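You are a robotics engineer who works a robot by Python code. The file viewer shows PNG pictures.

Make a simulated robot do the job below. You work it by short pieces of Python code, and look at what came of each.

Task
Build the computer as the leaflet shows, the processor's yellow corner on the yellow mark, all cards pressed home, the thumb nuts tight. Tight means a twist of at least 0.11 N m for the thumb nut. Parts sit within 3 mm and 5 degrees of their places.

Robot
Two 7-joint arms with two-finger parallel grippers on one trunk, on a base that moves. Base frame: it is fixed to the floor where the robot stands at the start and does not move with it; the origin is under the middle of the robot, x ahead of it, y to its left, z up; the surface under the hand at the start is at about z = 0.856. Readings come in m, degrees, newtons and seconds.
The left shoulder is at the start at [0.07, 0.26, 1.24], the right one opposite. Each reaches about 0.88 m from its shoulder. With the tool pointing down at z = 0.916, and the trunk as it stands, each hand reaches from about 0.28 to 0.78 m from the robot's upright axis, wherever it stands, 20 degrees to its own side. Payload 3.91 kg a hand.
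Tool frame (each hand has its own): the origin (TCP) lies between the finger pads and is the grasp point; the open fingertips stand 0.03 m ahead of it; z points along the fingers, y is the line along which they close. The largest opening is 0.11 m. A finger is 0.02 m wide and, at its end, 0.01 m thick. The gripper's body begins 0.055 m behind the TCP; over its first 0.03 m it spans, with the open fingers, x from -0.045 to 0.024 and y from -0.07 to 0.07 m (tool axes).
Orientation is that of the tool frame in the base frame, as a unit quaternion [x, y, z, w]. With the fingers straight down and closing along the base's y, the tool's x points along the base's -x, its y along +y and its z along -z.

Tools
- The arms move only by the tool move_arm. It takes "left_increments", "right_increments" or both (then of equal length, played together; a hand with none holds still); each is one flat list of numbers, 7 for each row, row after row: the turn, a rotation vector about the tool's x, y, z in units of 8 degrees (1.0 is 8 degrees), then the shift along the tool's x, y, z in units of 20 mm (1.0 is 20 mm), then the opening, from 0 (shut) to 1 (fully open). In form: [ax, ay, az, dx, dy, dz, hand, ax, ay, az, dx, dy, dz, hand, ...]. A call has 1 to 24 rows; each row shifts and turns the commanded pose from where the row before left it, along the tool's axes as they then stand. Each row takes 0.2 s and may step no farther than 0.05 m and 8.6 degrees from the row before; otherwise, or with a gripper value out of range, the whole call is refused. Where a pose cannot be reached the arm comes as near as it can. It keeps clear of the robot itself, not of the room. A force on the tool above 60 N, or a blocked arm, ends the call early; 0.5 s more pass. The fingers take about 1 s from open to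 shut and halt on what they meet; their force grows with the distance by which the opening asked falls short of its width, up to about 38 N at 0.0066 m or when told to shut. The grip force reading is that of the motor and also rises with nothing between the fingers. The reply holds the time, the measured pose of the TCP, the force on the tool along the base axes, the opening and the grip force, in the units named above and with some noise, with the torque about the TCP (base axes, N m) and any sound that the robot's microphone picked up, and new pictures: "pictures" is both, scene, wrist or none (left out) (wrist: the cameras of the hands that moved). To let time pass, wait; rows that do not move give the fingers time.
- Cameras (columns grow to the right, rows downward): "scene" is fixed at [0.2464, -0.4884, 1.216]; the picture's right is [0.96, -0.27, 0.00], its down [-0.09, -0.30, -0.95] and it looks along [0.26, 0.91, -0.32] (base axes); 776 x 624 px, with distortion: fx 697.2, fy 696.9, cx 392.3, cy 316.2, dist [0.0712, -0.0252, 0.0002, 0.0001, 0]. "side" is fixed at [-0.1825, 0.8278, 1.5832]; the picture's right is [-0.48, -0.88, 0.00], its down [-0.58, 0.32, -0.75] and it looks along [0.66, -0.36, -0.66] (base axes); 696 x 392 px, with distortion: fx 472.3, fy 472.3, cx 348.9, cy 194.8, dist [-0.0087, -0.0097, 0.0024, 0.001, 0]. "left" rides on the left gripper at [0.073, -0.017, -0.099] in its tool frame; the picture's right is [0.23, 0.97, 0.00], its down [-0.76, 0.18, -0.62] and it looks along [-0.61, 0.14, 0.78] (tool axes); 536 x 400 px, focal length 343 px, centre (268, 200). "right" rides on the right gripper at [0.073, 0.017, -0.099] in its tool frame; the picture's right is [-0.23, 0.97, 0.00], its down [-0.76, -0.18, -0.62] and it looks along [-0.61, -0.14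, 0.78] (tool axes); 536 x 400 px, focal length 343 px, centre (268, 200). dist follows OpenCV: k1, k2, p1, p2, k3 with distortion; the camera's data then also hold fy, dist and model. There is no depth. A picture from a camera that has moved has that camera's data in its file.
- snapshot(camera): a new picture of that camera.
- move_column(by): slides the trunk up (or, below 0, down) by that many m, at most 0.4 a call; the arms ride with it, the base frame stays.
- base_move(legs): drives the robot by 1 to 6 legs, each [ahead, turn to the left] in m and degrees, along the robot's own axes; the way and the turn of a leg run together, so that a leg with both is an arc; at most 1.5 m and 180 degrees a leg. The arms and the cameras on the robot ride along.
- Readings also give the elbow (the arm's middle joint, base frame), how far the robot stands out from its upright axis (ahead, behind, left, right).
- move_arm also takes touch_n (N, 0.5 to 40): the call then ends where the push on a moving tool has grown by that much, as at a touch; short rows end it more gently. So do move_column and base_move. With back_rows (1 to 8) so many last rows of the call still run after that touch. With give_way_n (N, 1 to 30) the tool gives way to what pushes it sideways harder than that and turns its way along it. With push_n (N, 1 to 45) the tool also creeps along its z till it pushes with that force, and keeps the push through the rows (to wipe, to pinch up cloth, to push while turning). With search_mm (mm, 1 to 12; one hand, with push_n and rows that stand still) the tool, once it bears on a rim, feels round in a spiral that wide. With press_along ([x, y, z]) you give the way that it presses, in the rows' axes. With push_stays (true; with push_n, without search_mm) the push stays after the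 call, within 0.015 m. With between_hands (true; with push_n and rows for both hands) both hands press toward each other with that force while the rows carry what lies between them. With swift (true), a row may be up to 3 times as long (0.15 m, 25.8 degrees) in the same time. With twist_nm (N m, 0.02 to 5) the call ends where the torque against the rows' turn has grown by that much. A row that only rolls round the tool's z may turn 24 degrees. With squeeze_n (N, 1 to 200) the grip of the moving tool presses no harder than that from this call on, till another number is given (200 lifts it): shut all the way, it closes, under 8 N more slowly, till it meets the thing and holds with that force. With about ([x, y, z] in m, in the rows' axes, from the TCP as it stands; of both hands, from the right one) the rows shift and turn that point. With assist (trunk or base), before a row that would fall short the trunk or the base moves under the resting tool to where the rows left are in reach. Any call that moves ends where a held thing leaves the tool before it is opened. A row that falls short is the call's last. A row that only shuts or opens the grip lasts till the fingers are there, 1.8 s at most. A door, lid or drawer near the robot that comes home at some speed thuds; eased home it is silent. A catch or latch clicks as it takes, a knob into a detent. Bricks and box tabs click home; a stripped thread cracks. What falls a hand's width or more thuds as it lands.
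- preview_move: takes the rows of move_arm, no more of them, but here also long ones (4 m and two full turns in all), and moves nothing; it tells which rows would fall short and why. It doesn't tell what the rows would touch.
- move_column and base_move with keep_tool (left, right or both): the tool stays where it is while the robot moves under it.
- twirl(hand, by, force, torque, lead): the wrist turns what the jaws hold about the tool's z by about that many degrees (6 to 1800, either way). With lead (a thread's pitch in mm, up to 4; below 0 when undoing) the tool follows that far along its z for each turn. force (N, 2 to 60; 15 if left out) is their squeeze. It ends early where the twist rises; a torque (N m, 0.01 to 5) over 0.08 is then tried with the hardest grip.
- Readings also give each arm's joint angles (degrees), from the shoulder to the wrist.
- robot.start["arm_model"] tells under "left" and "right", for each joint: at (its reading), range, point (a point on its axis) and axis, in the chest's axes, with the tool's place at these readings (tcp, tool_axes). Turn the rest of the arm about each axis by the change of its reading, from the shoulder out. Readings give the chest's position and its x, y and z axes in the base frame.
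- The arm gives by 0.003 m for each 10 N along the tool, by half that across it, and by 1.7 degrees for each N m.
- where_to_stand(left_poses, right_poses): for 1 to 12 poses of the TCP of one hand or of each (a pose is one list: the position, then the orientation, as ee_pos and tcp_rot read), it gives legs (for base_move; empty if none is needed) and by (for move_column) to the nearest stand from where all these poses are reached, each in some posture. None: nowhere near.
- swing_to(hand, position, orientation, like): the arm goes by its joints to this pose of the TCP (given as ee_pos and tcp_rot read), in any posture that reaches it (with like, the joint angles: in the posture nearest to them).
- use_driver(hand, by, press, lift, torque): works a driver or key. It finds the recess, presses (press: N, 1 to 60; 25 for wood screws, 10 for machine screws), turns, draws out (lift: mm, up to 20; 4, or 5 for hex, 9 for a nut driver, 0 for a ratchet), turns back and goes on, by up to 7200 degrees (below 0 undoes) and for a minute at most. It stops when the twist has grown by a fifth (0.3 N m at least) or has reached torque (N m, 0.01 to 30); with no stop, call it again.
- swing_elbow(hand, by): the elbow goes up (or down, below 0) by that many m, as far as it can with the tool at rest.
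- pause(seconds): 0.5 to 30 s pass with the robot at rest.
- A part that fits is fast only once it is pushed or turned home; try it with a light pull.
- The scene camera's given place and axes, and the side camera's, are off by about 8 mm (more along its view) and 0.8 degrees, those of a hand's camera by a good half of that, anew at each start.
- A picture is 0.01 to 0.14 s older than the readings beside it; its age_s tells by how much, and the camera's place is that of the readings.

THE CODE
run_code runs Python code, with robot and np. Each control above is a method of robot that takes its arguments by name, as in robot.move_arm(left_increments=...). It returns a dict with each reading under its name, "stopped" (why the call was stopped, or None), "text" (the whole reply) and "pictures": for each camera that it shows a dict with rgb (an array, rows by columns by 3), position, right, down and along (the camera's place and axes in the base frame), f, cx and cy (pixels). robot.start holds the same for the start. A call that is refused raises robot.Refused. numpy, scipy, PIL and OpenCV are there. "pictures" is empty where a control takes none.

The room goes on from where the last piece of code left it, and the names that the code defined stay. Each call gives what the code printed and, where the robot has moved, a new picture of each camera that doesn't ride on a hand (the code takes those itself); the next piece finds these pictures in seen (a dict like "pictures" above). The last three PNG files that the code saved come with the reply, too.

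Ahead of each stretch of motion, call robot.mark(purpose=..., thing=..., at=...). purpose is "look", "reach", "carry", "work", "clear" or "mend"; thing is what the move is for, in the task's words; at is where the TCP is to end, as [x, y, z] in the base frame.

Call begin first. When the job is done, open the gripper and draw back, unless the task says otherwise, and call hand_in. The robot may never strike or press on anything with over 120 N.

Request:
begin()

```text
The code runs in /workdir/runs/start0.
time_s: 0.0
left_ee_pos: [0.3523, 0.5262, 1.1435]
left_tcp_rot: [0.0, 1.0, 0.0, 0.0]
left_wrist_force: [-0.7, 0.7, -0.5]
left_torque: [0.02, 0.0, 0.02]
left_gripper_width: 0.1099
left_grasp_force: 0.1
left_joint angles: [-3.7, 130.7, -4.2, 119.1, -60.7, 30.7, 127.2]
left_elbow: [0.1158, 0.5497, 1.4833]
right_ee_pos: [0.4537, 0.0584, 1.117]
right_tcp_rot: [0.0, 1.0, 0.0, 0.001]
right_wrist_force: [1.3, 0.3, 0.4]
right_torque: [0.03, -0.02, -0.01]
right_gripper_width: 0.1101
right_grasp_force: 0.1
right_joint angles: [117.8, -7.7, -99.1, 90.0, -76.9, 27.5, -171.3]
right_elbow: [0.4, -0.1796, 1.4086]
trunk travel left (down, up): [-0.75, 0.19]
robot x, y, heading: [0.0025, -0.0004, 0.3]
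stands out: [0.499, 0.284, 0.629, 0.324]
chest position: [0.0001, 0.0001, 1.2396]
chest axes: [[1.0, 0.0, -0.0001], [0.0, 1.0, -0.0003], [0.0001, 0.0003, 1.0]]
at 0 s; pictures: scene, side
```

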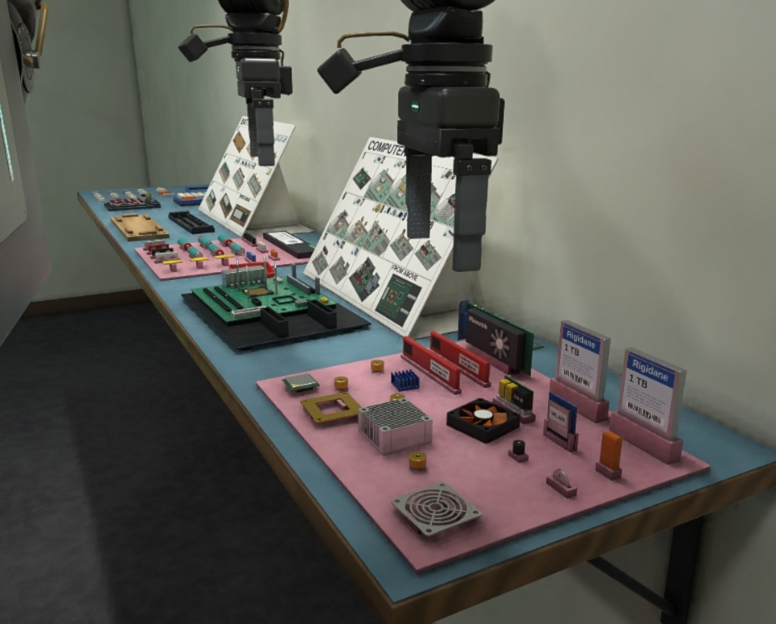

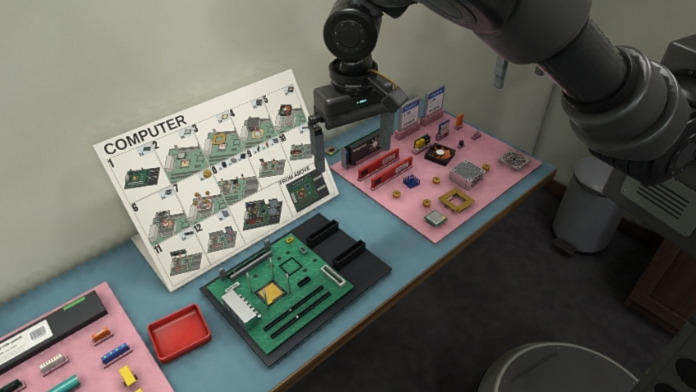

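```python
import numpy as np, cv2
from PIL import Image
print(robot.start.keys())
print(robot.start['arm_model'])
P={}
for c in ['scene','side','left','right']:
    r=robot.snapshot(camera=c)
    p=r['pictures'][c]; P[c]=p
    print(c,{k:v for k,v in p.items() if k!='rgb'})
Image.fromarray(P['left']['rgb']).resize((1072,800),Image.LANCZOS).save('left.png')
Image.fromarray(P['right']['rgb']).resize((1072,800),Image.LANCZOS).save('right.png')
Image.fromarray(P['side']['rgb']).crop((80,60,400,380)).resize((1280,1280),Image.LANCZOS).save('side.png')
```

```text
dict_keys(['stopped', 'text', 'time_s', 'left_ee_pos', 'left_tcp_rot', 'left_wrist_force', 'left_torque', 'left_gripper_width', 'left_grasp_force', 'left_joint angles', 'left_elbow', 'right_ee_pos', 'right_tcp_rot', 'right_wrist_force', 'right_torque', 'right_gripper_width', 'right_grasp_force', 'right_joint angles', 'right_elbow', 'trunk travel left (down, up)', 'robot x, y, heading', 'stands out', 'chest position', 'chest axes', 'pictures', 'arm_model'])
{'left': {'at': [-3.68, 130.75, -4.19, 119.1, -60.66, 30.74, 127.15], 'range': [[-66.0, 170.0], [-23.0, 147.0], [-147.0, 147.0], [2.0, 144.0], [-84.0, 84.0], [-115.0, 115.0], [-172.0, 172.0]], 'point': [[0.0698, 0.1875, 0.0001], [0.0698, 0.2598, 0.0002], [0.0746, 0.3458, 0.0741], [0.1164, 0.5479, 0.243], [0.3289, 0.4933, 0.1612], [0.3528, 0.5249, 0.0945], [0.3528, 0.5249, 0.0395]], 'axis': [[0.0, -1.0, -0.0003], [0.9979, 0.0, -0.0641], [-0.0419, -0.7574, -0.6516], [-0.1213, 0.6512, -0.7492], [-0.519, -0.685, -0.5114], [-0.7971, 0.6039, 0.0], [-0.0001, -0.0002, 1.0]], 'slides': [False, False, False, False, False, False, False], 'tcp': [0.3528, 0.525, -0.0955], 'tool_axes': [[-1.0, -0.0001, -0.0001], [-0.0001, 1.0, 0.0002], [0.0001, 0.0002, -1.0]]}, 'right': {'at': [117.76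, -7.71, -99.11, 89.98, -76.85, 27.49, -171.33], 'range': [[-66.0, 170.0], [-23.0, 147.0], [-147.0, 147.0], [2.0, 144.0], [-84.0, 84.0], [-115.0, 115.0], [-172.0, 172.0]], 'point': [[0.0698, -0.1881, 0.0], [0.0698, -0.2605, 0.0], [0.1694, -0.2453, 0.0524], [0.4003, -0.1794, 0.1685], [0.4175, 0.0518, 0.136], [0.4528, 0.0573, 0.0673], [0.4528, 0.0573, 0.0123]], 'axis': [[0.0, -1.0, -0.0003], [0.4658, 0.0002, -0.8849], [0.8769, 0.1341, 0.4617], [-0.4788, 0.1567, 0.8638], [0.8769, 0.1337, 0.4617], [-0.151, 0.9885, 0.0004], [0.0001, 0.0004, -1.0]], 'slides': [False, False, False, False, False, False, False], 'tcp': [0.4529, 0.0573, -0.1227], 'tool_axes': [[-1.0, -0.0002, -0.0001], [-0.0002, 1.0, 0.0004], [0.0001, 0.0004, -1.0]]}}
scene {'position': array([ 0.2464, -0.4884,  1.216 ]), 'right': array([ 0.9615, -0.2749,  0.    ]), 'down': array([-0.0867, -0.3034, -0.9489]), 'along': array([ 0.2608,  0.9124, -0.3156]), 'f': 697.2, 'cx': 392.3, 'cy': 316.2, 'fy': 696.9, 'dist': array([ 0.0712, -0.0252,  0.0002,  0.0001,  0.    ]), 'model': 'radial', 'age_s': 0.123}
side {'position': array([-0.1825,  0.8278,  1.5832]), 'right': array([-0.4821, -0.8761,  0.    ]), 'down': array([-0.5817,  0.3201, -0.7478]), 'along': array([ 0.6552, -0.3605, -0.6639]), 'f': 472.3, 'cx': 348.9, 'cy': 194.8, 'fy': 472.3, 'dist': array([-0.0087, -0.0097,  0.0024,  0.001 ,  0.    ]), 'model': 'radial', 'age_s': 0.13}
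left {'position': array([0.2804, 0.51  , 1.2437]), 'right': array([-2.264e-01,  9.740e-01, -8.000e-04]), 'down': array([0.762 , 0.1776, 0.6227]), 'along': array([ 0.6066,  0.1403, -0.7824]), 'f': 342.9, 'cx': 268.0, 'cy': 200.0, 'age_s': 0.114}
right {'position': array([0.3802, 0.0756, 1.2156]), 'right': array([ 2.266e-01,  9.740e-01, -1.000e-04]), 'down': array([ 0.7617, -0.1772,  0.6232]), 'along': array([ 0.607 , -0.1413, -0.782 ]), 'f': 342.9, 'cx': 268.0, 'cy': 200.0, 'age_s': 0.107}
at 0 s; pictures: left.png, right.png, side.png
```

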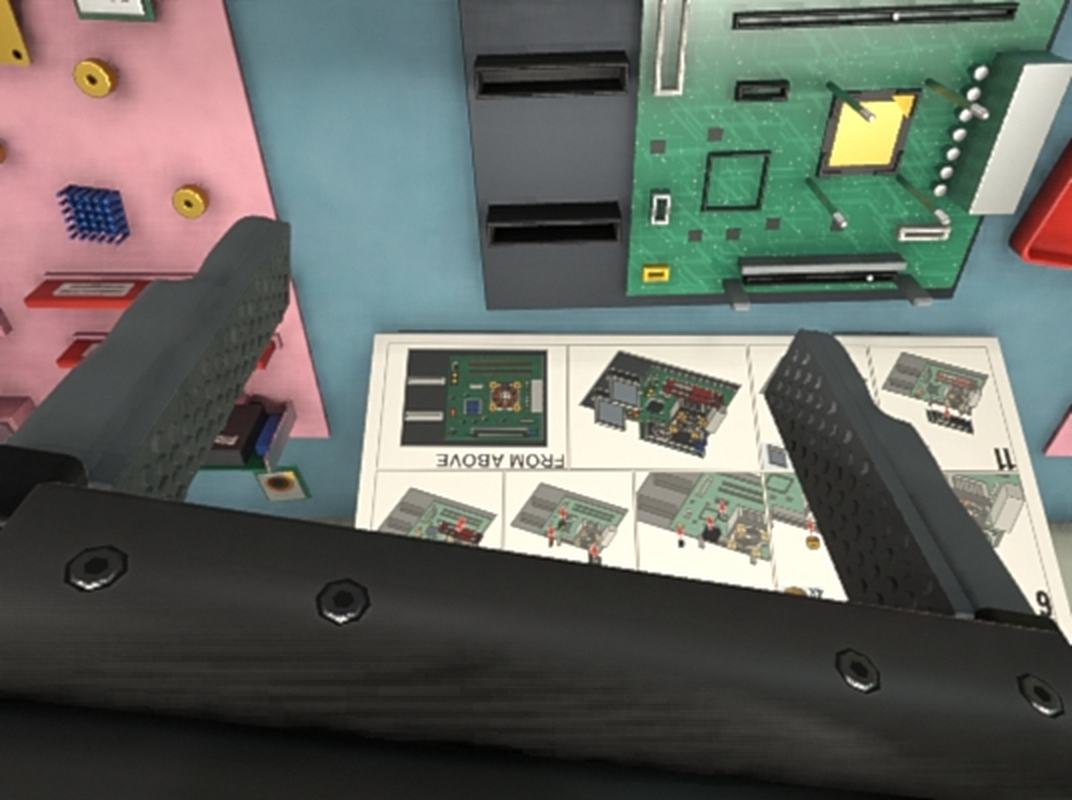

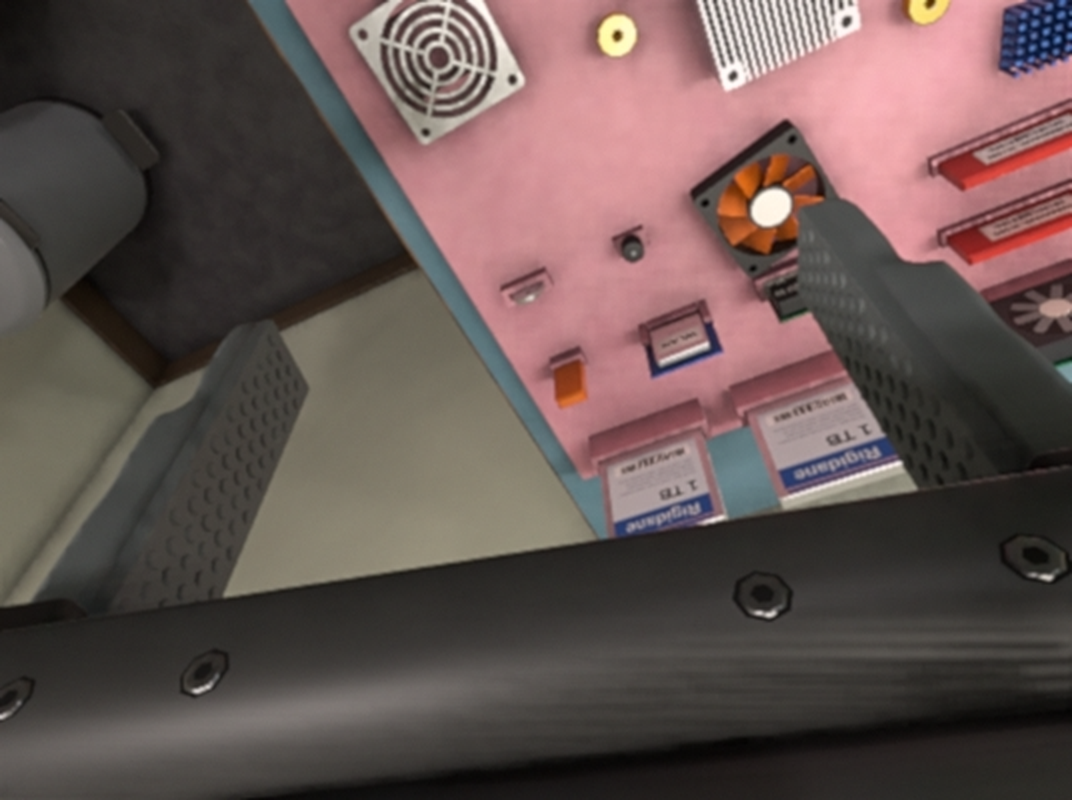

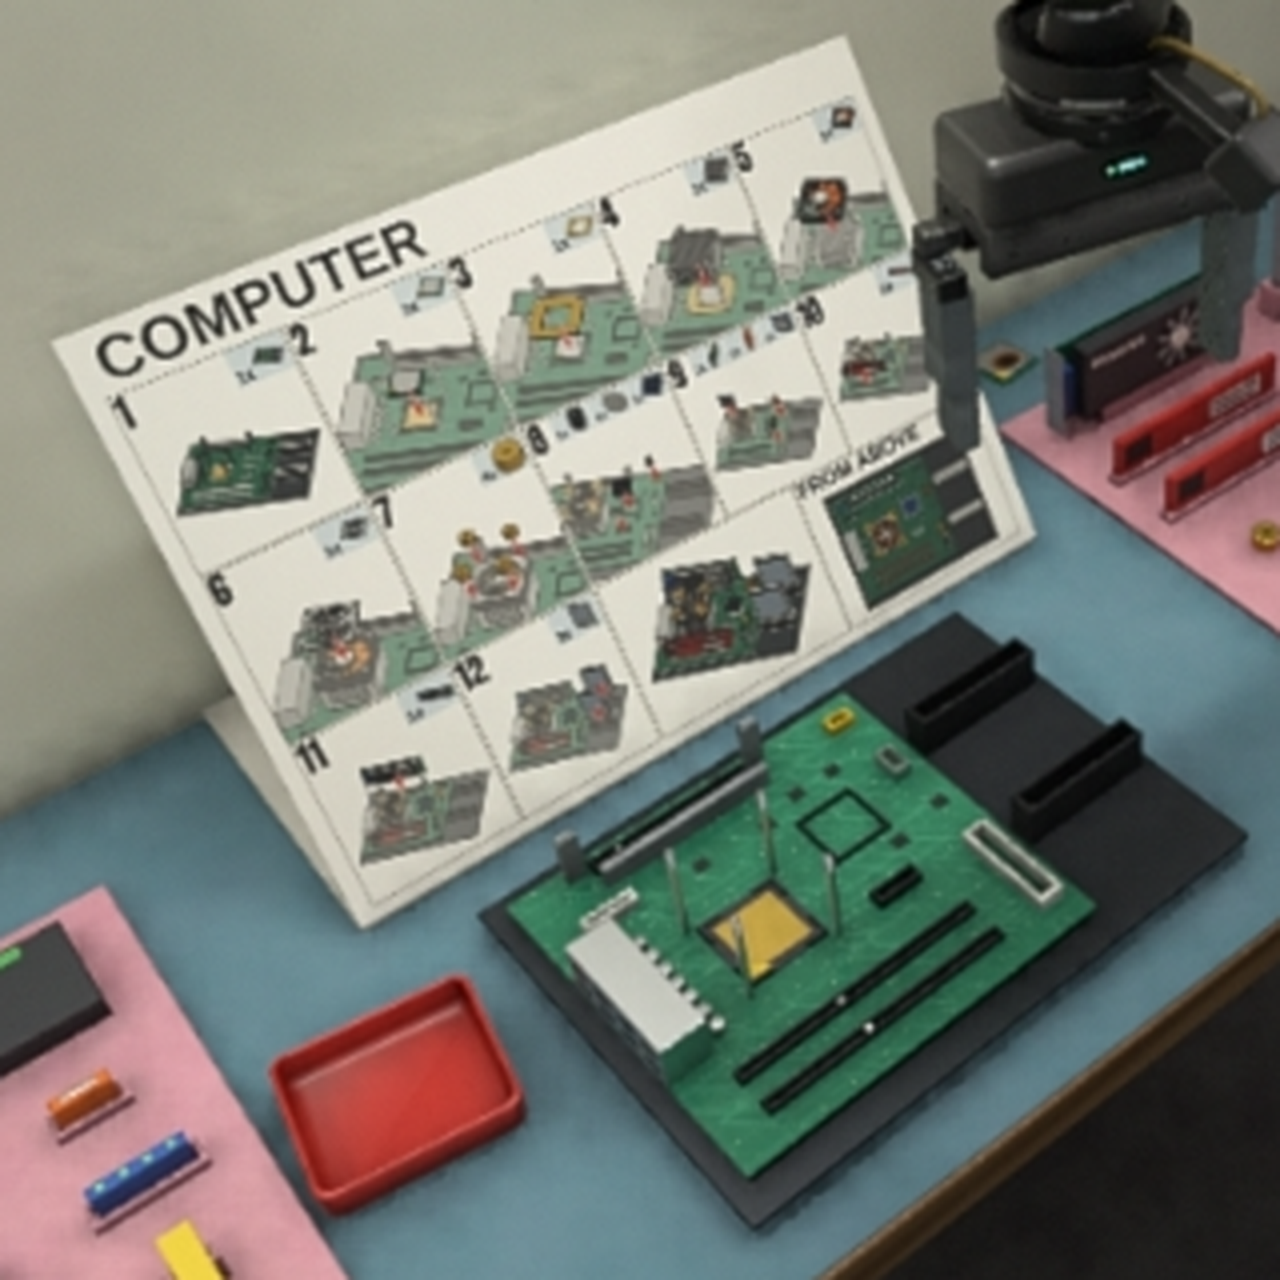

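```python
import time
from scipy.spatial.transform import Rotation as Rot
def camR(p): return np.array([p['right'],p['down'],p['along']],float)
def Kd(p):
    K=np.array([[p['f'],0,p['cx']],[0,p.get('fy',p['f']),p['cy']],[0,0,1.]])
    d=np.array(p.get('dist',np.zeros(5)),float)
    return K,d
def ray(p,u,v):
    K,d=Kd(p)
    q=cv2.undistortPoints(np.array([[[u,v]]],float),K,d)[0,0]
    r=camR(p).T@np.array([q[0],q[1],1.]); return r/np.linalg.norm(r)
def onz(p,u,v,z):
    r=ray(p,u,v); o=np.array(p['position']); return o+r*(z-o[2])/r[2]
def proj(p,X):
    X=np.atleast_2d(np.array(X,float)); K,d=Kd(p)
    c=(X-np.array(p['position']))@camR(p).T
    q,_=cv2.projectPoints(c,np.zeros(3),np.zeros(3),K,d); return q[:,0]
def tri(obs):
    A=np.zeros((3,3));b=np.zeros(3)
    for p,u,v in obs:
        r=ray(p,u,v);M=np.eye(3)-np.outer(r,r);A+=M;b+=M@np.array(p['position'])
    X=np.linalg.solve(A,b)
    return X,[np.round(proj(p,X)[0]-[u,v],1) for p,u,v in obs]
def avg(c,n=8):
    ps=[robot.snapshot(camera=c)['pictures'][c] for i in range(n)]
    p=dict(ps[0]); p['rgb']=np.mean([q['rgb'].astype(float) for q in ps],0).round().astype(np.uint8)
    for k in ['position','right','down','along']: p[k]=np.mean([q[k] for q in ps],0)
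    return p
def crop(p,box,s,name,grid=0,marks=None):
    x0,y0,x1,y1=box
    M=np.array([[s,0,-x0*s+(s-1)/2],[0,s,-y0*s+(s-1)/2]],float)
    im=cv2.warpAffine(p['rgb'],M,(int((x1-x0)*s),int((y1-y0)*s)),flags=cv2.INTER_CUBIC)
    if grid:
        for x in range((x0//grid+1)*grid,x1,grid):
            X=int((x-x0)*s+(s-1)/2); cv2.line(im,(X,0),(X,8),(255,255,0),1); cv2.putText(im,str(x),(X-12,20),0,0.4,(255,255,0),1)
        for y in range((y0//grid+1)*grid,y1,grid):
            Y=int((y-y0)*s+(s-1)/2); cv2.line(im,(0,Y),(8,Y),(255,255,0),1); cv2.putText(im,str(y),(10,Y+4),0,0.4,(255,255,0),1)
    if marks is not None:
        for u,v in marks:
            cv2.drawMarker(im,(int(round((u-x0)*s+(s-1)/2)),int(round((v-y0)*s+(s-1)/2))),(255,0,255),cv2.MARKER_CROSS,9,1)
    Image.fromarray(im).save(name); return im
A0={c:avg(c,12) for c in ['scene','side','left','right']}
crop(A0['scene'],(250,280,730,590),3,'a.png',20)
crop(A0['side'],(320,80,560,250),6,'b.png',20)
crop(A0['scene'],(170,120,510,360),4,'c.png',20)
print(robot.snapshot(camera='left')['text'])
```

```text
taken
at 0 s; pictures: a.png, b.png, c.png
```

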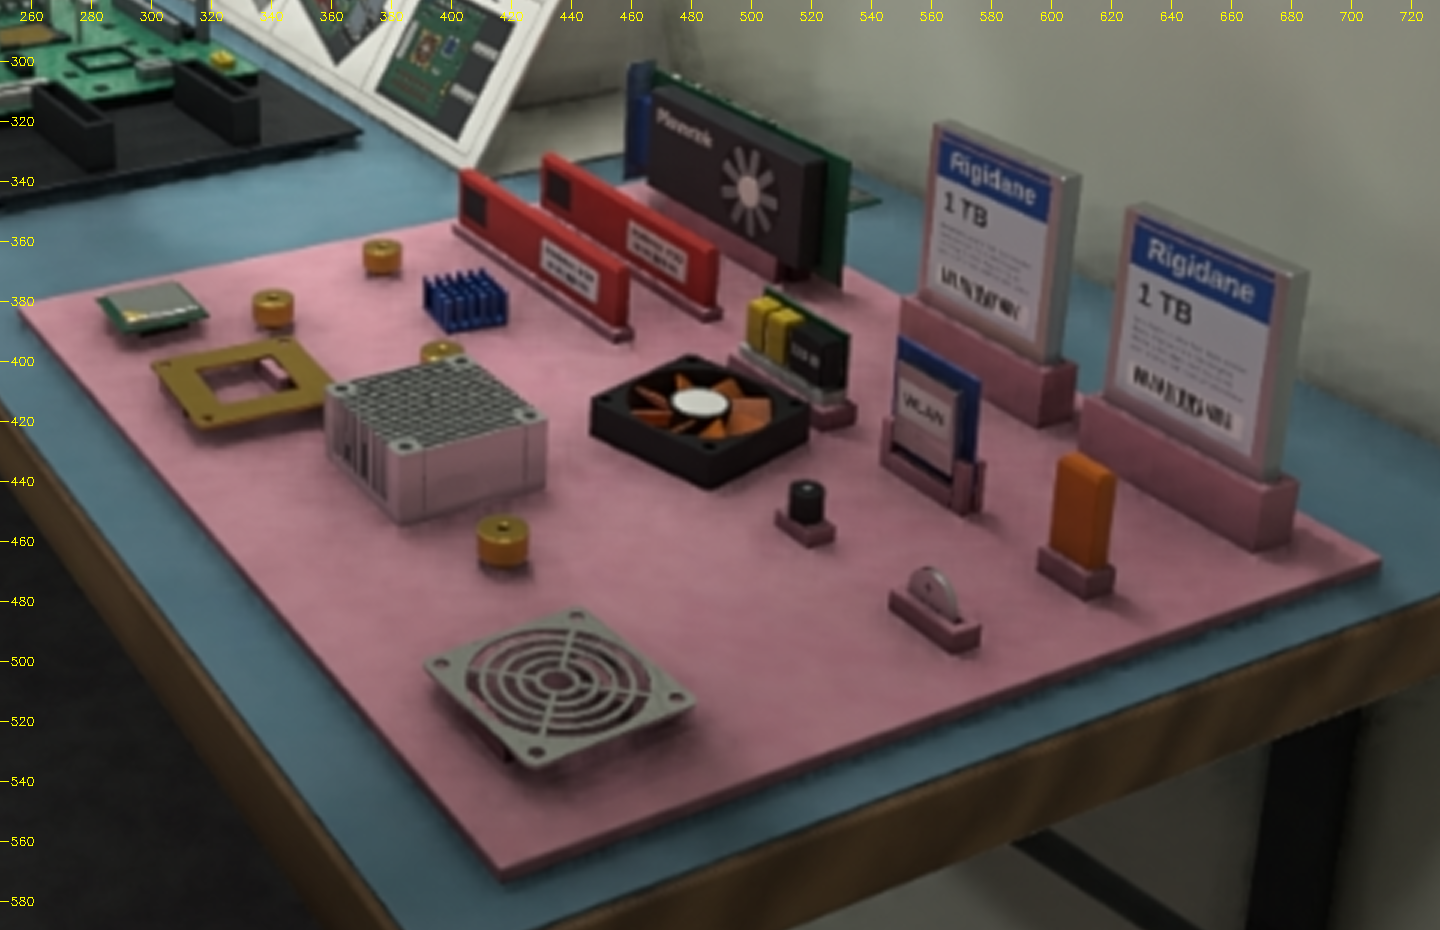

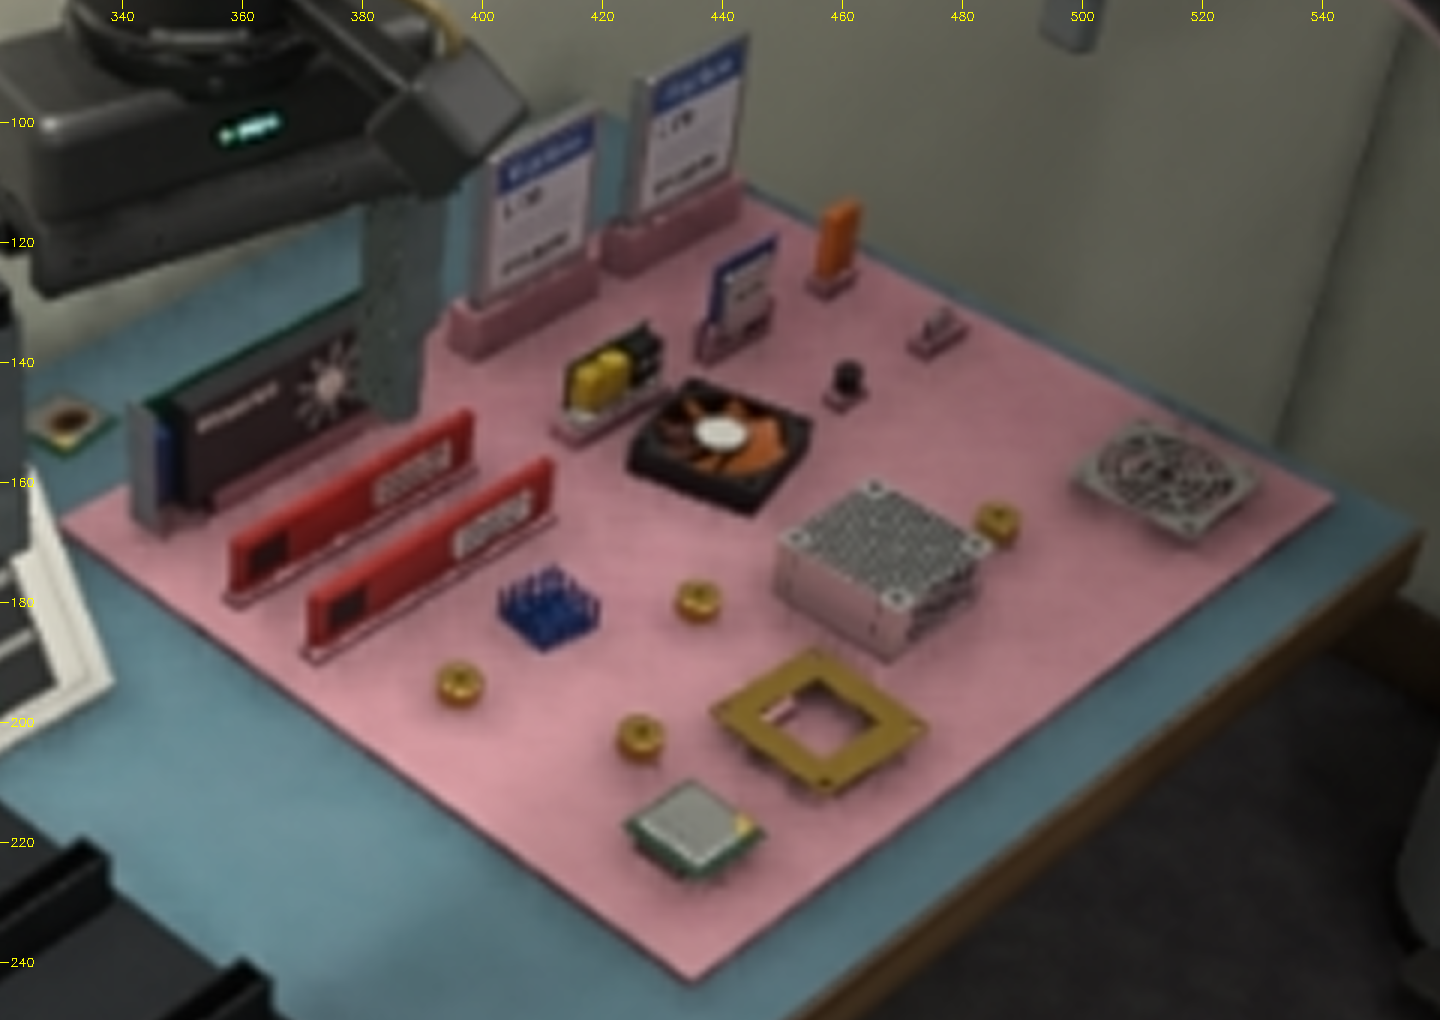

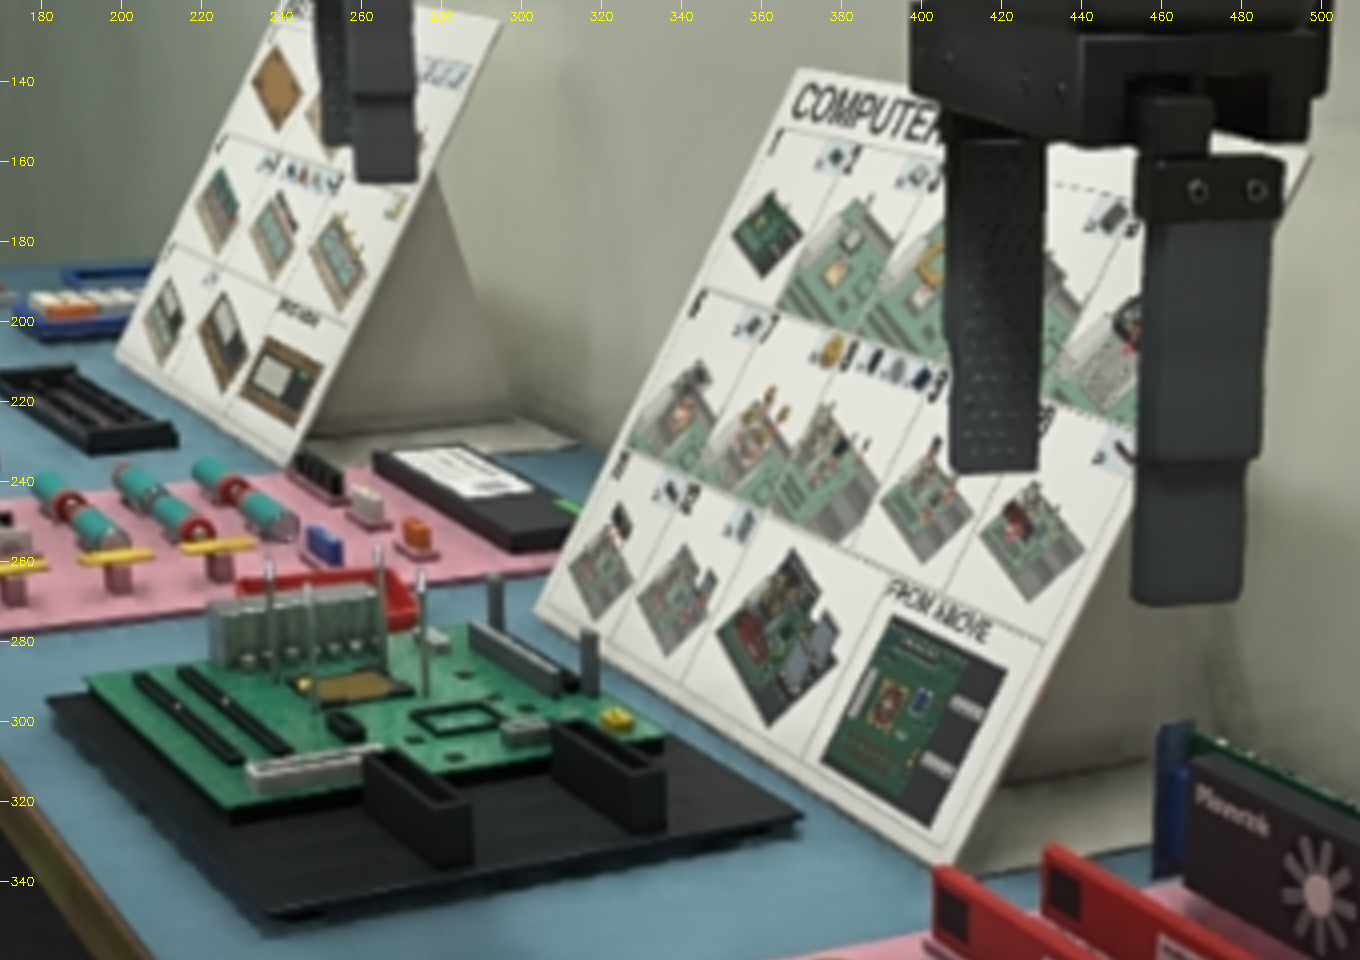

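```python
S,D,L0,R0=A0['scene'],A0['side'],A0['left'],A0['right']
def a_(x,y): return (S,250+(x-1)/3,280+(y-1)/3)
def b_(x,y): return (D,320+(x-2.5)/6,80+(y-2.5)/6)
def c_(x,y): return (S,170+(x-1.5)/4,120+(y-1.5)/4)
def d_(x,y): return (D,80+(x-1.5)/4,60+(y-1.5)/4)
def l_(x,y): return (L0,(x-.5)/2,(y-.5)/2)
def r_(x,y): return (R0,(x-.5)/2,(y-.5)/2)
pts={
'matFR':[a_(504,873),b_(1335,495)],
'matFL':[a_(20,302),b_(692,980)],
'matBL':[b_(62,522),l_(329,436)],
'matBR':[a_(1380,560),r_(584,478)],
'nutA':[a_(381,246),b_(459,680),l_(189,202)],
'nutB':[a_(272,297),b_(640,733),l_(92,79)],
'nutC':[a_(441,348),b_(698,596),r_(929,3)],
'nutD':[a_(503,527),b_(998,518),r_(617,36)],
'cpu':[a_(152,298),b_(693,825)],
'frame':[a_(243,380),b_(820,720)],
'fan':[a_(700,403),b_(721,433),r_(771,206)],
'grille':[a_(557,681),b_(1165,472),r_(438,57)],
'hs1':[a_(530,415),b_(875,488),r_(733,76)],
'hs2':[a_(462,362),b_(796,538),r_(847,20)],
'hs3':[a_(342,388),b_(896,597)],
'hs4':[a_(405,446),b_(976,546)],
'cap':[a_(806,486),b_(848,368),r_(632,250)],
'orange':[a_(1085,462),b_(843,206),r_(571,398)],
'leafBL':[c_(535,608),d_(365,925),l_(997,338)],
'leafBR':[c_(945,868),d_(1034,535),l_(375,335)],
'leafTL':[c_(798,68),d_(53,343)],
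'leafTR':[c_(1312,155),d_(847,36)],
'trayBR':[c_(803,816),d_(957,612),l_(486,308)],
'trayFL':[c_(46,698),d_(757,1226)],
'trayFR':[c_(270,912),d_(1247,833)],
'postFL':[c_(268,562),d_(738,915),l_(982,113)],
'postFR':[c_(308,585),d_(829,856),l_(870,118)],
'postBL':[c_(377,547),d_(669,851),l_(944,219)],
'postBR':[c_(421,570),d_(762,792),l_(841,222)],
'sock':[c_(352,686),d_(762,930),l_(869,132)],
'yel':[c_(616,715),d_(838,718),l_(655,274)],
}
for k,o in pts.items():
    X,e=tri(o);print(k,X.round(4),e)
```

```text
matFR [ 0.3993 -0.0493  0.8563] [array([ 8. , -7.2]), array([2. , 2.7])]
matFL [0.3096 0.3512 0.8583] [array([ 3.1, -2.3]), array([1.4, 2. ])]
matBL [0.6184 0.4403 0.8864] [array([-0.6, -0.6]), array([-0.3, -1.4])]
matBR [0.7329 0.0292 0.8514] [array([ 5.6, -4.6]), array([-0.1, -4.9])]
nutA [0.4703 0.3489 0.8693] [array([ 4.5, -3.9]), array([-1.1,  2.3]), array([-3.8, -4.9])]
nutB [0.413  0.3059 0.869 ] [array([ 5.7, -3.8]), array([-1. ,  2.3]), array([-4.9, -6.8])]
nutC [0.4659 0.2341 0.8694] [array([ 6.2, -2.9]), array([1.1, 1.7]), array([ 2.2, -5.1])]
nutD [0.4476 0.0972 0.8689] [array([ 7.5, -4.4]), array([1. , 1.8]), array([ 0.1, -4.9])]
cpu [0.3611 0.3141 0.8702] [array([ 3.5, -2.9]), array([1.4, 2.2])]
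frame [0.385  0.2363 0.8665] [array([ 4.6, -3.9]), array([1.6, 2.6])]
fan [0.5454 0.1633 0.8707] [array([ 6.2, -4.8]), array([1. , 2.1]), array([ 0.5, -3.1])]
grille [0.4382 0.0143 0.8665] [array([ 9.3, -6.5]), array([1.1, 2.4]), array([-1.1, -4.2])]
hs1 [0.4723 0.1441 0.8844] [array([ 6.8, -4.5]), array([0.9, 2. ]), array([ 0.2, -4.5])]
hs2 [0.4614 0.1925 0.8844] [array([ 6.1, -4.3]), array([0.9, 2.2]), array([ 0.2, -4. ])]
hs3 [0.4113 0.1822 0.8852] [array([ 4.9, -4.5]), array([1.6, 2.7])]
hs4 [0.4215 0.1338 0.8846] [array([ 5. , -4.7]), array([1.5, 2.6])]
cap [0.5528 0.0894 0.8739] [array([ 6.9, -5.3]), array([1.3, 2.2]), array([ 1. , -2.5])]
orange [0.625  0.0399 0.8998] [array([ 7.1, -6.9]), array([1. , 2.5]), array([ 0.5, -2.2])]
leafBL [0.4508 0.8598 0.8632] [array([ 1.8, -1.5]), array([-0.2,  0.6]), array([ 0.1, -3. ])]
leafBR [0.5435 0.4586 0.8593] [array([ 3.2, -3.6]), array([-0.8,  1.8]), array([-2. , -3.6])]
leafTL [0.5948 0.894  1.1175] [array([ 0.4, -0.7]), array([0.3, 0.9])]
leafTR [0.6897 0.4874 1.1139] [array([ 1.3, -2.5]), array([0.3, 1.9])]
trayBR [0.5054 0.5264 0.8612] [array([ 3.1, -3.4]), array([-0.7,  1.8]), array([-1.9, -3.7])]
trayFL [0.2176 0.7537 0.8647] [array([ 1.8, -1.2]), array([1.2, 2. ])]
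trayFR [0.2943 0.4677 0.862 ] [array([ 3. , -2.2]), array([1.5, 2.2])]
postFL [0.3179 0.7169 0.9303] [array([ 3.6, -2.3]), array([-0.1,  1.8]), array([ 0.4, -6.2])]
postFR [0.3303 0.6705 0.93  ] [array([ 3.4, -2. ]), array([-0.5,  1.1]), array([ 0.3, -6.8])]
postBL [0.3652 0.7302 0.9306] [array([ 3.2, -2. ]), array([0.2, 1.4]), array([ 1. , -4.9])]
postBR [0.3778 0.6822 0.9307] [array([ 2.9, -2.1]), array([-0.2,  1.1]), array([ 0.2, -4.9])]
sock [0.3474 0.7013 0.8762] [array([ 2.8, -2. ]), array([-0.4,  1.3]), array([-0.6, -4.7])]
yel [0.4486 0.6194 0.8796] [array([ 3. , -2.7]), array([-0.3,  1.3]), array([-0.7, -4.2])]
at 0 s; pictures: none, as the robot has not moved
```

```python
from scipy.optimize import least_squares
AM=robot.start['arm_model']
CH=np.array(robot.start['chest position'])
def fk(q,side='left',chest=None,full=False):
    m=AM[side]; R=np.eye(3); t=np.zeros(3); pts=[]
    for i in range(7):
        a=np.array(m['axis'][i]);a=a/np.linalg.norm(a);p=np.array(m['point'][i])
        pts.append(R@p+t)
        Ri=Rot.from_rotvec(a*np.radians(q[i]-m['at'][i])).as_matrix()
        t=R@(p-Ri@p)+t; R=R@Ri
    c=CH if chest is None else chest
    P=R@np.array(m['tcp'])+t+c; Rm=R@np.array(m['tool_axes']).T
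    return (P,Rm,np.array(pts)+c) if full else (P,Rm)
def ik(P,Rm,q0,side='left',w=0.0005):
    m=AM[side]; lo,hi=np.array(m['range']).T; mid=(lo+hi)/2; half=(hi-lo)/2
    def f(q):
        p,r=fk(q,side)
        return np.r_[(p-P)*10,Rot.from_matrix(r@Rm.T).as_rotvec()*2,w*((q-mid)/half)**3*10]
    s=least_squares(f,np.clip(q0,lo+1,hi-1),bounds=(lo,hi))
    p,r=fk(s.x,side)
    return s.x,np.linalg.norm(p-P),np.degrees(Rot.from_matrix(r@Rm.T).magnitude())
RD=np.diag([-1.,1,-1])
def Rz(d): return Rot.from_euler('z',d,degrees=True).as_matrix()
def Ry(d): return Rot.from_euler('y',d,degrees=True).as_matrix()
def Rx(d): return Rot.from_euler('x',d,degrees=True).as_matrix()
def ori(yaw,tilt=0): return Rz(yaw)@Ry(-tilt)@RD   # tilt>0: fingers lean toward the direction of yaw
q0=np.array(AM['left']['at'])
places={'cpu':[.361,.314,.89],'frame':[.385,.236,.89],'hs':[.442,.163,.90],'fan':[.545,.163,.89],'grille':[.438,.014,.89],'bat':[.55,.02,.90],'orange':[.625,.04,.91],'drive2':[.69,.07,.96],'drive1':[.68,.16,.96],'gpu':[.62,.35,.93],'ram':[.54,.32,.91],
'sock':[.347,.70,.90],'pci':[.43,.72,.94],'ramslot':[.28,.68,.91],'vrm':[.32,.585,.91],'yel':[.449,.619,.9],'bayB':[.44,.56,.97],'bayF':[.36,.535,.97]}
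for k,P_ in places.items():
    s=k+': '
    for yaw in [-77,13,103,193]:
        qq=q0.copy(); qq[6]=np.clip(q0[6]+yaw,-170,170)
        best=None
        for q7 in [-120,0,120]:
            qq[6]=q7
            q,e,a=ik(np.array(P_),ori(yaw),qq)
            if best is None or e+a/300<best[1]+best[2]/300-1e-5: best=(q,e,a)
        q,e,a=best
        s+=f"\n   yaw {yaw}: {q.round(0)} e={e*1000:.1f} a={a:.1f}"
    print(s)
for i in range(4):
    p=robot.snapshot(camera='left')
    print(p.keys(),p['pictures']['left']['position'],p['pictures']['left']['along'])
```

```text
cpu: 
   yaw -77: [-66. 147.  23. 133. -35. -15.  93.] e=0.9 a=0.2
   yaw 13: [ -66.  147.   26.  135.  -39.  -16. -172.] e=8.3 a=2.8
   yaw 103: [-66. 147.  23. 133. -35. -15. -87.] e=0.8 a=0.2
   yaw 193: [-66. 147.  23. 133. -35. -15.   3.] e=0.8 a=0.2
frame: 
   yaw -77: [-66. 147.  32. 132. -36. -10.  96.] e=31.9 a=7.3
   yaw 13: [ -66.  147.   33.  133.  -38.  -10. -172.] e=33.6 a=6.9
   yaw 103: [-66. 147.  32. 132. -36. -10. -85.] e=31.9 a=7.3
   yaw 193: [-66. 147.  32. 132. -36. -10.   5.] e=31.9 a=7.3
hs: 
   yaw -77: [-66. 147.  41. 126. -36.  -4.  95.] e=64.1 a=14.2
   yaw 13: [ -66.  147.   42.  127.  -37.   -4. -172.] e=65.3 a=13.9
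   yaw 103: [   8.   -2.  -14.  122.   -0. -115.  118.] e=36.4 a=15.5
   yaw 193: [-66. 147.  41. 126. -36.  -4.   5.] e=64.1 a=14.2
fan: 
   yaw -77: [-66. 147.  39. 113. -31.   2.  87.] e=89.3 a=17.8
   yaw 13: [-66. 147.  38. 112. -30.   3. 172.] e=88.7 a=18.7
   yaw 103: [-66. 147.  39. 113. -31.   2. -93.] e=89.3 a=17.8
   yaw 193: [-66. 147.  39. 113. -31.   2.  -3.] e=89.3 a=17.8
grille: 
   yaw -77: [-66. 147.  46. 129. -27.  -4. 100.] e=154.4 a=27.1
   yaw 13: [ -66.  147.   46.  129.  -27.   -4. -170.] e=154.4 a=27.1
   yaw 103: [-66. 147.  46. 129. -27.  -4. -80.] e=154.4 a=27.0
   yaw 193: [-66. 147.  46. 129. -27.  -4.  10.] e=154.4 a=27.0
bat: 
   yaw -77: [-66. 147.  47. 118. -27.   0.  93.] e=163.8 a=28.6
   yaw 13: [ -66.  147.   48.  119.  -28.    0. -172.] e=164.6 a=28.5
   yaw 103: [-66. 147.  47. 118. -27.   0. -87.] e=163.8 a=28.6
   yaw 193: [-66. 147.  47. 118. -27.   0.   3.] e=163.8 a=28.6
orange: 
   yaw -77: [-66. 147.  47. 110. -27.   3.  89.] e=168.7 a=29.7
   yaw 13: [-66. 147.  46. 110. -26.   3. 172.] e=168.3 a=30.5
   yaw 103: [-66. 147.  47. 110. -27.   3. -91.] e=168.7 a=29.7
   yaw 193: [-66. 147.  47. 110. -27.   3.  -1.] e=168.6 a=29.6
drive2: 
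   yaw -77: [-66. 147.  51. 102. -31.   7.  84.] e=152.6 a=30.8
   yaw 13: [-66. 147.  51. 102. -31.   7. 172.] e=152.7 a=30.8
   yaw 103: [-66. 147.  51. 102. -31.   7. -96.] e=152.6 a=30.8
   yaw 193: [-66. 147.  51. 102. -31.   7.  -6.] e=152.6 a=30.8
drive1: 
   yaw -77: [-66. 147.  48.  97. -35.  10.  80.] e=104.6 a=24.1
   yaw 13: [-66. 147.  48.  97. -35.  10. 170.] e=104.7 a=24.1
   yaw 103: [ -66.  147.   48.   97.  -35.   10. -100.] e=104.6 a=24.1
   yaw 193: [-66. 147.  48.  97. -35.  10. -10.] e=104.6 a=24.1
gpu: 
   yaw -77: [-66. 147.  32.  89. -38.  18.  69.] e=31.4 a=8.1
   yaw 13: [-66. 147.  32.  89. -38.  18. 159.] e=31.4 a=8.1
   yaw 103: [ -66.  147.   32.   89.  -38.   18. -111.] e=31.4 a=8.1
   yaw 193: [-66. 147.  32.  89. -38.  18. -21.] e=31.4 a=8.1
ram: 
   yaw -77: [-66. 147.  32. 103. -39.  10.  77.] e=17.8 a=4.4
   yaw 13: [-66. 147.  32. 103. -39.  10. 167.] e=17.9 a=4.4
   yaw 103: [ -66.  147.   32.  103.  -39.   10. -103.] e=17.8 a=4.4
   yaw 193: [-66. 147.  32. 103. -39.  10. -13.] e=17.8 a=4.4
sock: 
   yaw -77: [-40. 109.  -6.  85. -43.  19.  22.] e=0.0 a=0.0
   yaw 13: [ 79.  85. -94.  78. -75.   2.  96.] e=0.0 a=0.0
   yaw 103: [ -44.  118.  -19.   87.  -24.   23. -148.] e=0.0 a=0.0
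   yaw 193: [-40. 109.  -6.  85. -43.  19. -68.] e=0.0 a=0.0
pci: 
   yaw -77: [-55. 122.  -1.  69. -35.  36.  28.] e=0.0 a=0.0
   yaw 13: [-56. 121.   3.  68. -39.  35. 115.] e=0.0 a=0.0
   yaw 103: [ -55.  128.  -14.   71.  -17.   39. -140.] e=0.0 a=0.0
   yaw 193: [-55. 123.  -1.  69. -35.  36. -62.] e=0.0 a=0.0
ramslot: 
   yaw -77: [ -7. 107. -36.  98. -45.  11.  21.] e=0.0 a=0.0
   yaw 13: [ -4. 106. -37.  98. -48.  11. 110.] e=0.0 a=0.0
   yaw 103: [ -24.  116.  -36.  100.  -26.   15. -151.] e=0.0 a=0.0
   yaw 193: [ -7. 107. -36.  98. -45.  11. -69.] e=0.0 a=0.0
vrm: 
   yaw -77: [-25. 108. -12. 112. -49.   2.  38.] e=0.0 a=0.0
   yaw 13: [-24. 106. -11. 112. -52.   2. 127.] e=0.0 a=0.0
   yaw 103: [ -27.  111.  -14.  112.  -44.    3. -141.] e=0.0 a=0.0
   yaw 193: [-25. 108. -12. 112. -49.   2. -52.] e=0.0 a=0.0
yel: 
   yaw -77: [-59. 124.   8.  85. -35.  21.  40.] e=0.0 a=0.0
   yaw 13: [  94.   70. -113.   78.  -71.    5.  111.] e=0.0 a=0.0
   yaw 103: [ -58.  127.    2.   86.  -29.   23. -136.] e=0.0 a=0.0
   yaw 193: [-59. 124.   8.  85. -35.  21. -50.] e=0.0 a=0.0
bayB: 
   yaw -77: [-44. 124.  10. 100. -48.  17.  46.] e=0.0 a=0.0
   yaw 13: [-45. 122.  13.  99. -51.  17. 135.] e=0.0 a=0.0
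   yaw 103: [ -43.  126.    7.  100.  -45.   18. -133.] e=0.0 a=0.0
   yaw 193: [-44. 124.  10. 100. -48.  17. -44.] e=0.0 a=0.0
bayF: 
   yaw -77: [-28. 117.  -1. 118. -51.   7.  50.] e=0.0 a=0.0
   yaw 13: [-29. 116.   0. 118. -53.   7. 140.] e=0.0 a=0.0
   yaw 103: [ -29.  118.   -2.  118.  -49.    8. -130.] e=0.0 a=0.0
   yaw 193: [-28. 117.  -1. 118. -51.   8. -40.] e=0.0 a=0.0
dict_keys(['stopped', 'text', 'taken', 'pictures']) [0.2804 0.51   1.2437] [ 0.6066  0.1403 -0.7824]
dict_keys(['stopped', 'text', 'taken', 'pictures']) [0.2804 0.51   1.2437] [ 0.6066  0.1403 -0.7824]
dict_keys(['stopped', 'text', 'taken', 'pictures']) [0.2804 0.51   1.2437] [ 0.6066  0.1403 -0.7824]
dict_keys(['stopped', 'text', 'taken', 'pictures']) [0.2804 0.51   1.2437] [ 0.6066  0.1403 -0.7824]
at 0 s; pictures: none, as the robot has not moved
```

```python
rng=np.random.default_rng(0)
def fkb(Q,side='left'):
    # batch fk with jacobian, chest frame
    m=AM[side]; n=len(Q); R=np.tile(np.eye(3),(n,1,1)); t=np.zeros((n,3)); ax=[];pt=[]
    for i in range(7):
        a=np.array(m['axis'][i]);a=a/np.linalg.norm(a);p=np.array(m['point'][i])
        ax.append(R@a);pt.append(R@p+t)
        Ri=Rot.from_rotvec(a[None]*np.radians(Q[:,i]-m['at'][i])[:,None]).as_matrix()
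        t=np.einsum('nij,nj->ni',R,p-Ri@p)+t; R=R@Ri
    P=R@np.array(m['tcp'])+t; Rm=R@np.array(m['tool_axes']).T
    J=np.stack([np.concatenate([np.cross(ax[i],P-pt[i]),ax[i]],1) for i in range(7)],2)
    return P,Rm,J,np.stack(pt,1)
def ikall(Pc,Rm,side='left',n=120):
    m=AM[side]; lo,hi=np.array(m['range']).T
    Q=rng.uniform(lo,hi,(n,7))
    for it in range(50):
        P,R,J,pt=fkb(Q,side)
        e=np.concatenate([Pc-P,Rot.from_matrix(Rm@R.transpose(0,2,1)).as_rotvec()*0.3],1); J=J.copy();J[:,3:]*=0.3
        dq=np.einsum('nji,nj->ni',J,np.linalg.solve(J@J.transpose(0,2,1)+1e-4*np.eye(6),e[...,None])[...,0])
        dq=np.degrees(dq); dq*=np.minimum(1,25/np.abs(dq).max(1,keepdims=True).clip(1e-9))
        Q=Q+dq; Q[:,6]=(Q[:,6]+180)%360-180; Q[:,:6]=np.clip(Q[:,:6],lo[:6],hi[:6])
    ok=np.linalg.norm(e,axis=1)<1e-3
    Q=Q[ok]; mg=np.minimum(Q-lo,hi-Q)[:,:6].min(1)
    return Q,mg,pt[ok]
for k in ['cpu','grille','drive2','gpu','sock','pci']:
    Q,mg,pt=ikall(np.array(places[k])-CH,ori(13))
    print(k,len(Q))
    if len(Q):
        o=np.argsort(Q[:,1])
        for i in o[np.linspace(0,len(o)-1,6).astype(int)]: print('   ',Q[i].round(0),mg[i].round(0),(pt[i,3]+CH).round(2))
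def pose7(P,R): return list(map(float,P))+list(map(float,Rot.from_matrix(R).as_quat()))
print(robot.where_to_stand(left_poses=[pose7(places[k],ori(103)) for k in ['cpu','grille','drive2','gpu','sock','pci','ramslot','bat']])['text'])
print(robot.where_to_stand(right_poses=[pose7(places[k],ori(103)) for k in ['cpu','grille','drive2','gpu','sock','pci','ramslot','bat']])['text'])
```

```text
cpu 30
    [ 102.  -23.  131.  133.   55.  -15. -178.] 0.0 [0.42 0.13 1.29]
    [ 110.  -14.  147.  133.   37.  -16. -178.] 0.0 [0.43 0.18 1.34]
    [ 110.   39. -147.  133.  -46.  -16. -177.] 0.0 [0.37 0.48 1.32]
    [  95.   49. -120.  133.  -68.  -15. -177.] 11.0 [0.34 0.53 1.25]
    [  79.   52.  -96.  133.  -84.  -15. -177.] 0.0 [0.32 0.54 1.19]
    [  79.   52.  -96.  133.  -84.  -15. -177.] 0.0 [0.32 0.54 1.19]
grille 30
    [ 114.  -17. -147.  105.  -24.   10. -142.] 0.0 [0.41 0.13 1.36]
    [ 102.   -5. -126.  102.  -52.    4. -152.] 18.0 [0.44 0.2  1.3 ]
    [  86.    2. -103.   99.  -78.   -6. -160.] 6.0 [0.45 0.24 1.21]
    [  82.    2.  -97.   98.  -84.   -9. -161.] 0.0 [0.45 0.25 1.19]
    [  82.    2.  -97.   98.  -84.   -9. -161.] 0.0 [0.45 0.25 1.19]
    [  82.    2.  -97.   98.  -84.   -9. -161.] 0.0 [0.45 0.25 1.19]
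drive2 27
    [ 80. -23.   4.   5.  60. -82. -25.] 0.0 [0.42 0.11 1.21]
    [  69.  -19.  -17.   27.   55. -101.  -18.] 4.0 [0.41 0.13 1.14]
    [  66.  -18.  -20.   33.   49. -105.  -11.] 5.0 [0.41 0.14 1.12]
    [  61.  -15.  -17.   44.   27. -108.    9.] 7.0 [0.4  0.15 1.09]
    [  60.  -15.   -9.   48.    0. -108.   30.] 7.0 [0.4  0.16 1.08]
    [ 72. -12.   3.  21. -59. -97.  82.] 11.0 [0.43 0.18 1.16]
gpu 48
    [  88.  -14.   95.   63.   84.    0. -126.] 0.0 [0.44 0.2  1.22]
    [ 108.   -5.  147.   76.   38.   29. -154.] 0.0 [0.44 0.25 1.33]
    [ 108.   24. -147.   75.  -44.   27.  157.] 0.0 [0.41 0.4  1.32]
    [  95.   32. -112.   67.  -73.   11.  139.] 11.0 [0.41 0.43 1.26]
    [ 87.  33. -94.  63. -84.   0. 133.] 0.0 [0.4  0.44 1.22]
    [ 87.  33. -94.  63. -84.   0. 133.] 0.0 [0.4  0.44 1.22]
sock 65
    [ 82.  29.  98.  75.  84.  -5. 179.] 0.0 [0.38 0.47 1.19]
    [127.  50. 147.  88.   3.  25. 137.] 0.0 [0.27 0.56 1.36]
    [ 119.   84. -141.   79.  -68.    7.   99.] 6.0 [0.14 0.63 1.25]
    [ 73.  85. -88.  77. -76.   2.  95.] 8.0 [0.13 0.63 1.22]
    [-45. 120. -21.  87. -21.  24. 124.] 21.0 [0.22 0.59 1.35]
    [-66. 140. -48.  86.  33.  22. 153.] 0.0 [0.33 0.52 1.33]
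pci 47
    [  89.   34.   98.   50.   84.    4. -161.] 0.0 [0.37 0.49 1.23]
    [104.  36. 122.  63.  58.  27. 180.] 25.0 [0.36 0.5  1.29]
    [119.  44. 147.  71.  14.  39. 150.] 0.0 [0.31 0.53 1.35]
    [ 114.   67. -147.   61.  -63.   24.   99.] 0.0 [0.23 0.6  1.28]
    [-58. 118.  11.  66. -47.  32. 110.] 8.0 [0.24 0.59 1.31]
    [-60. 135. -31.  72.  10.  39. 148.] 6.0 [0.31 0.54 1.35]
legs: [[0.0, 45.0], [0.1061, 0.0], [0.0, -75.0]]
by: 0.1
legs: [[0.0, 81.9], [0.5303, 0.0], [0.0, -66.9]]
by: 0.1
at 0 s; pictures: scene, side
```

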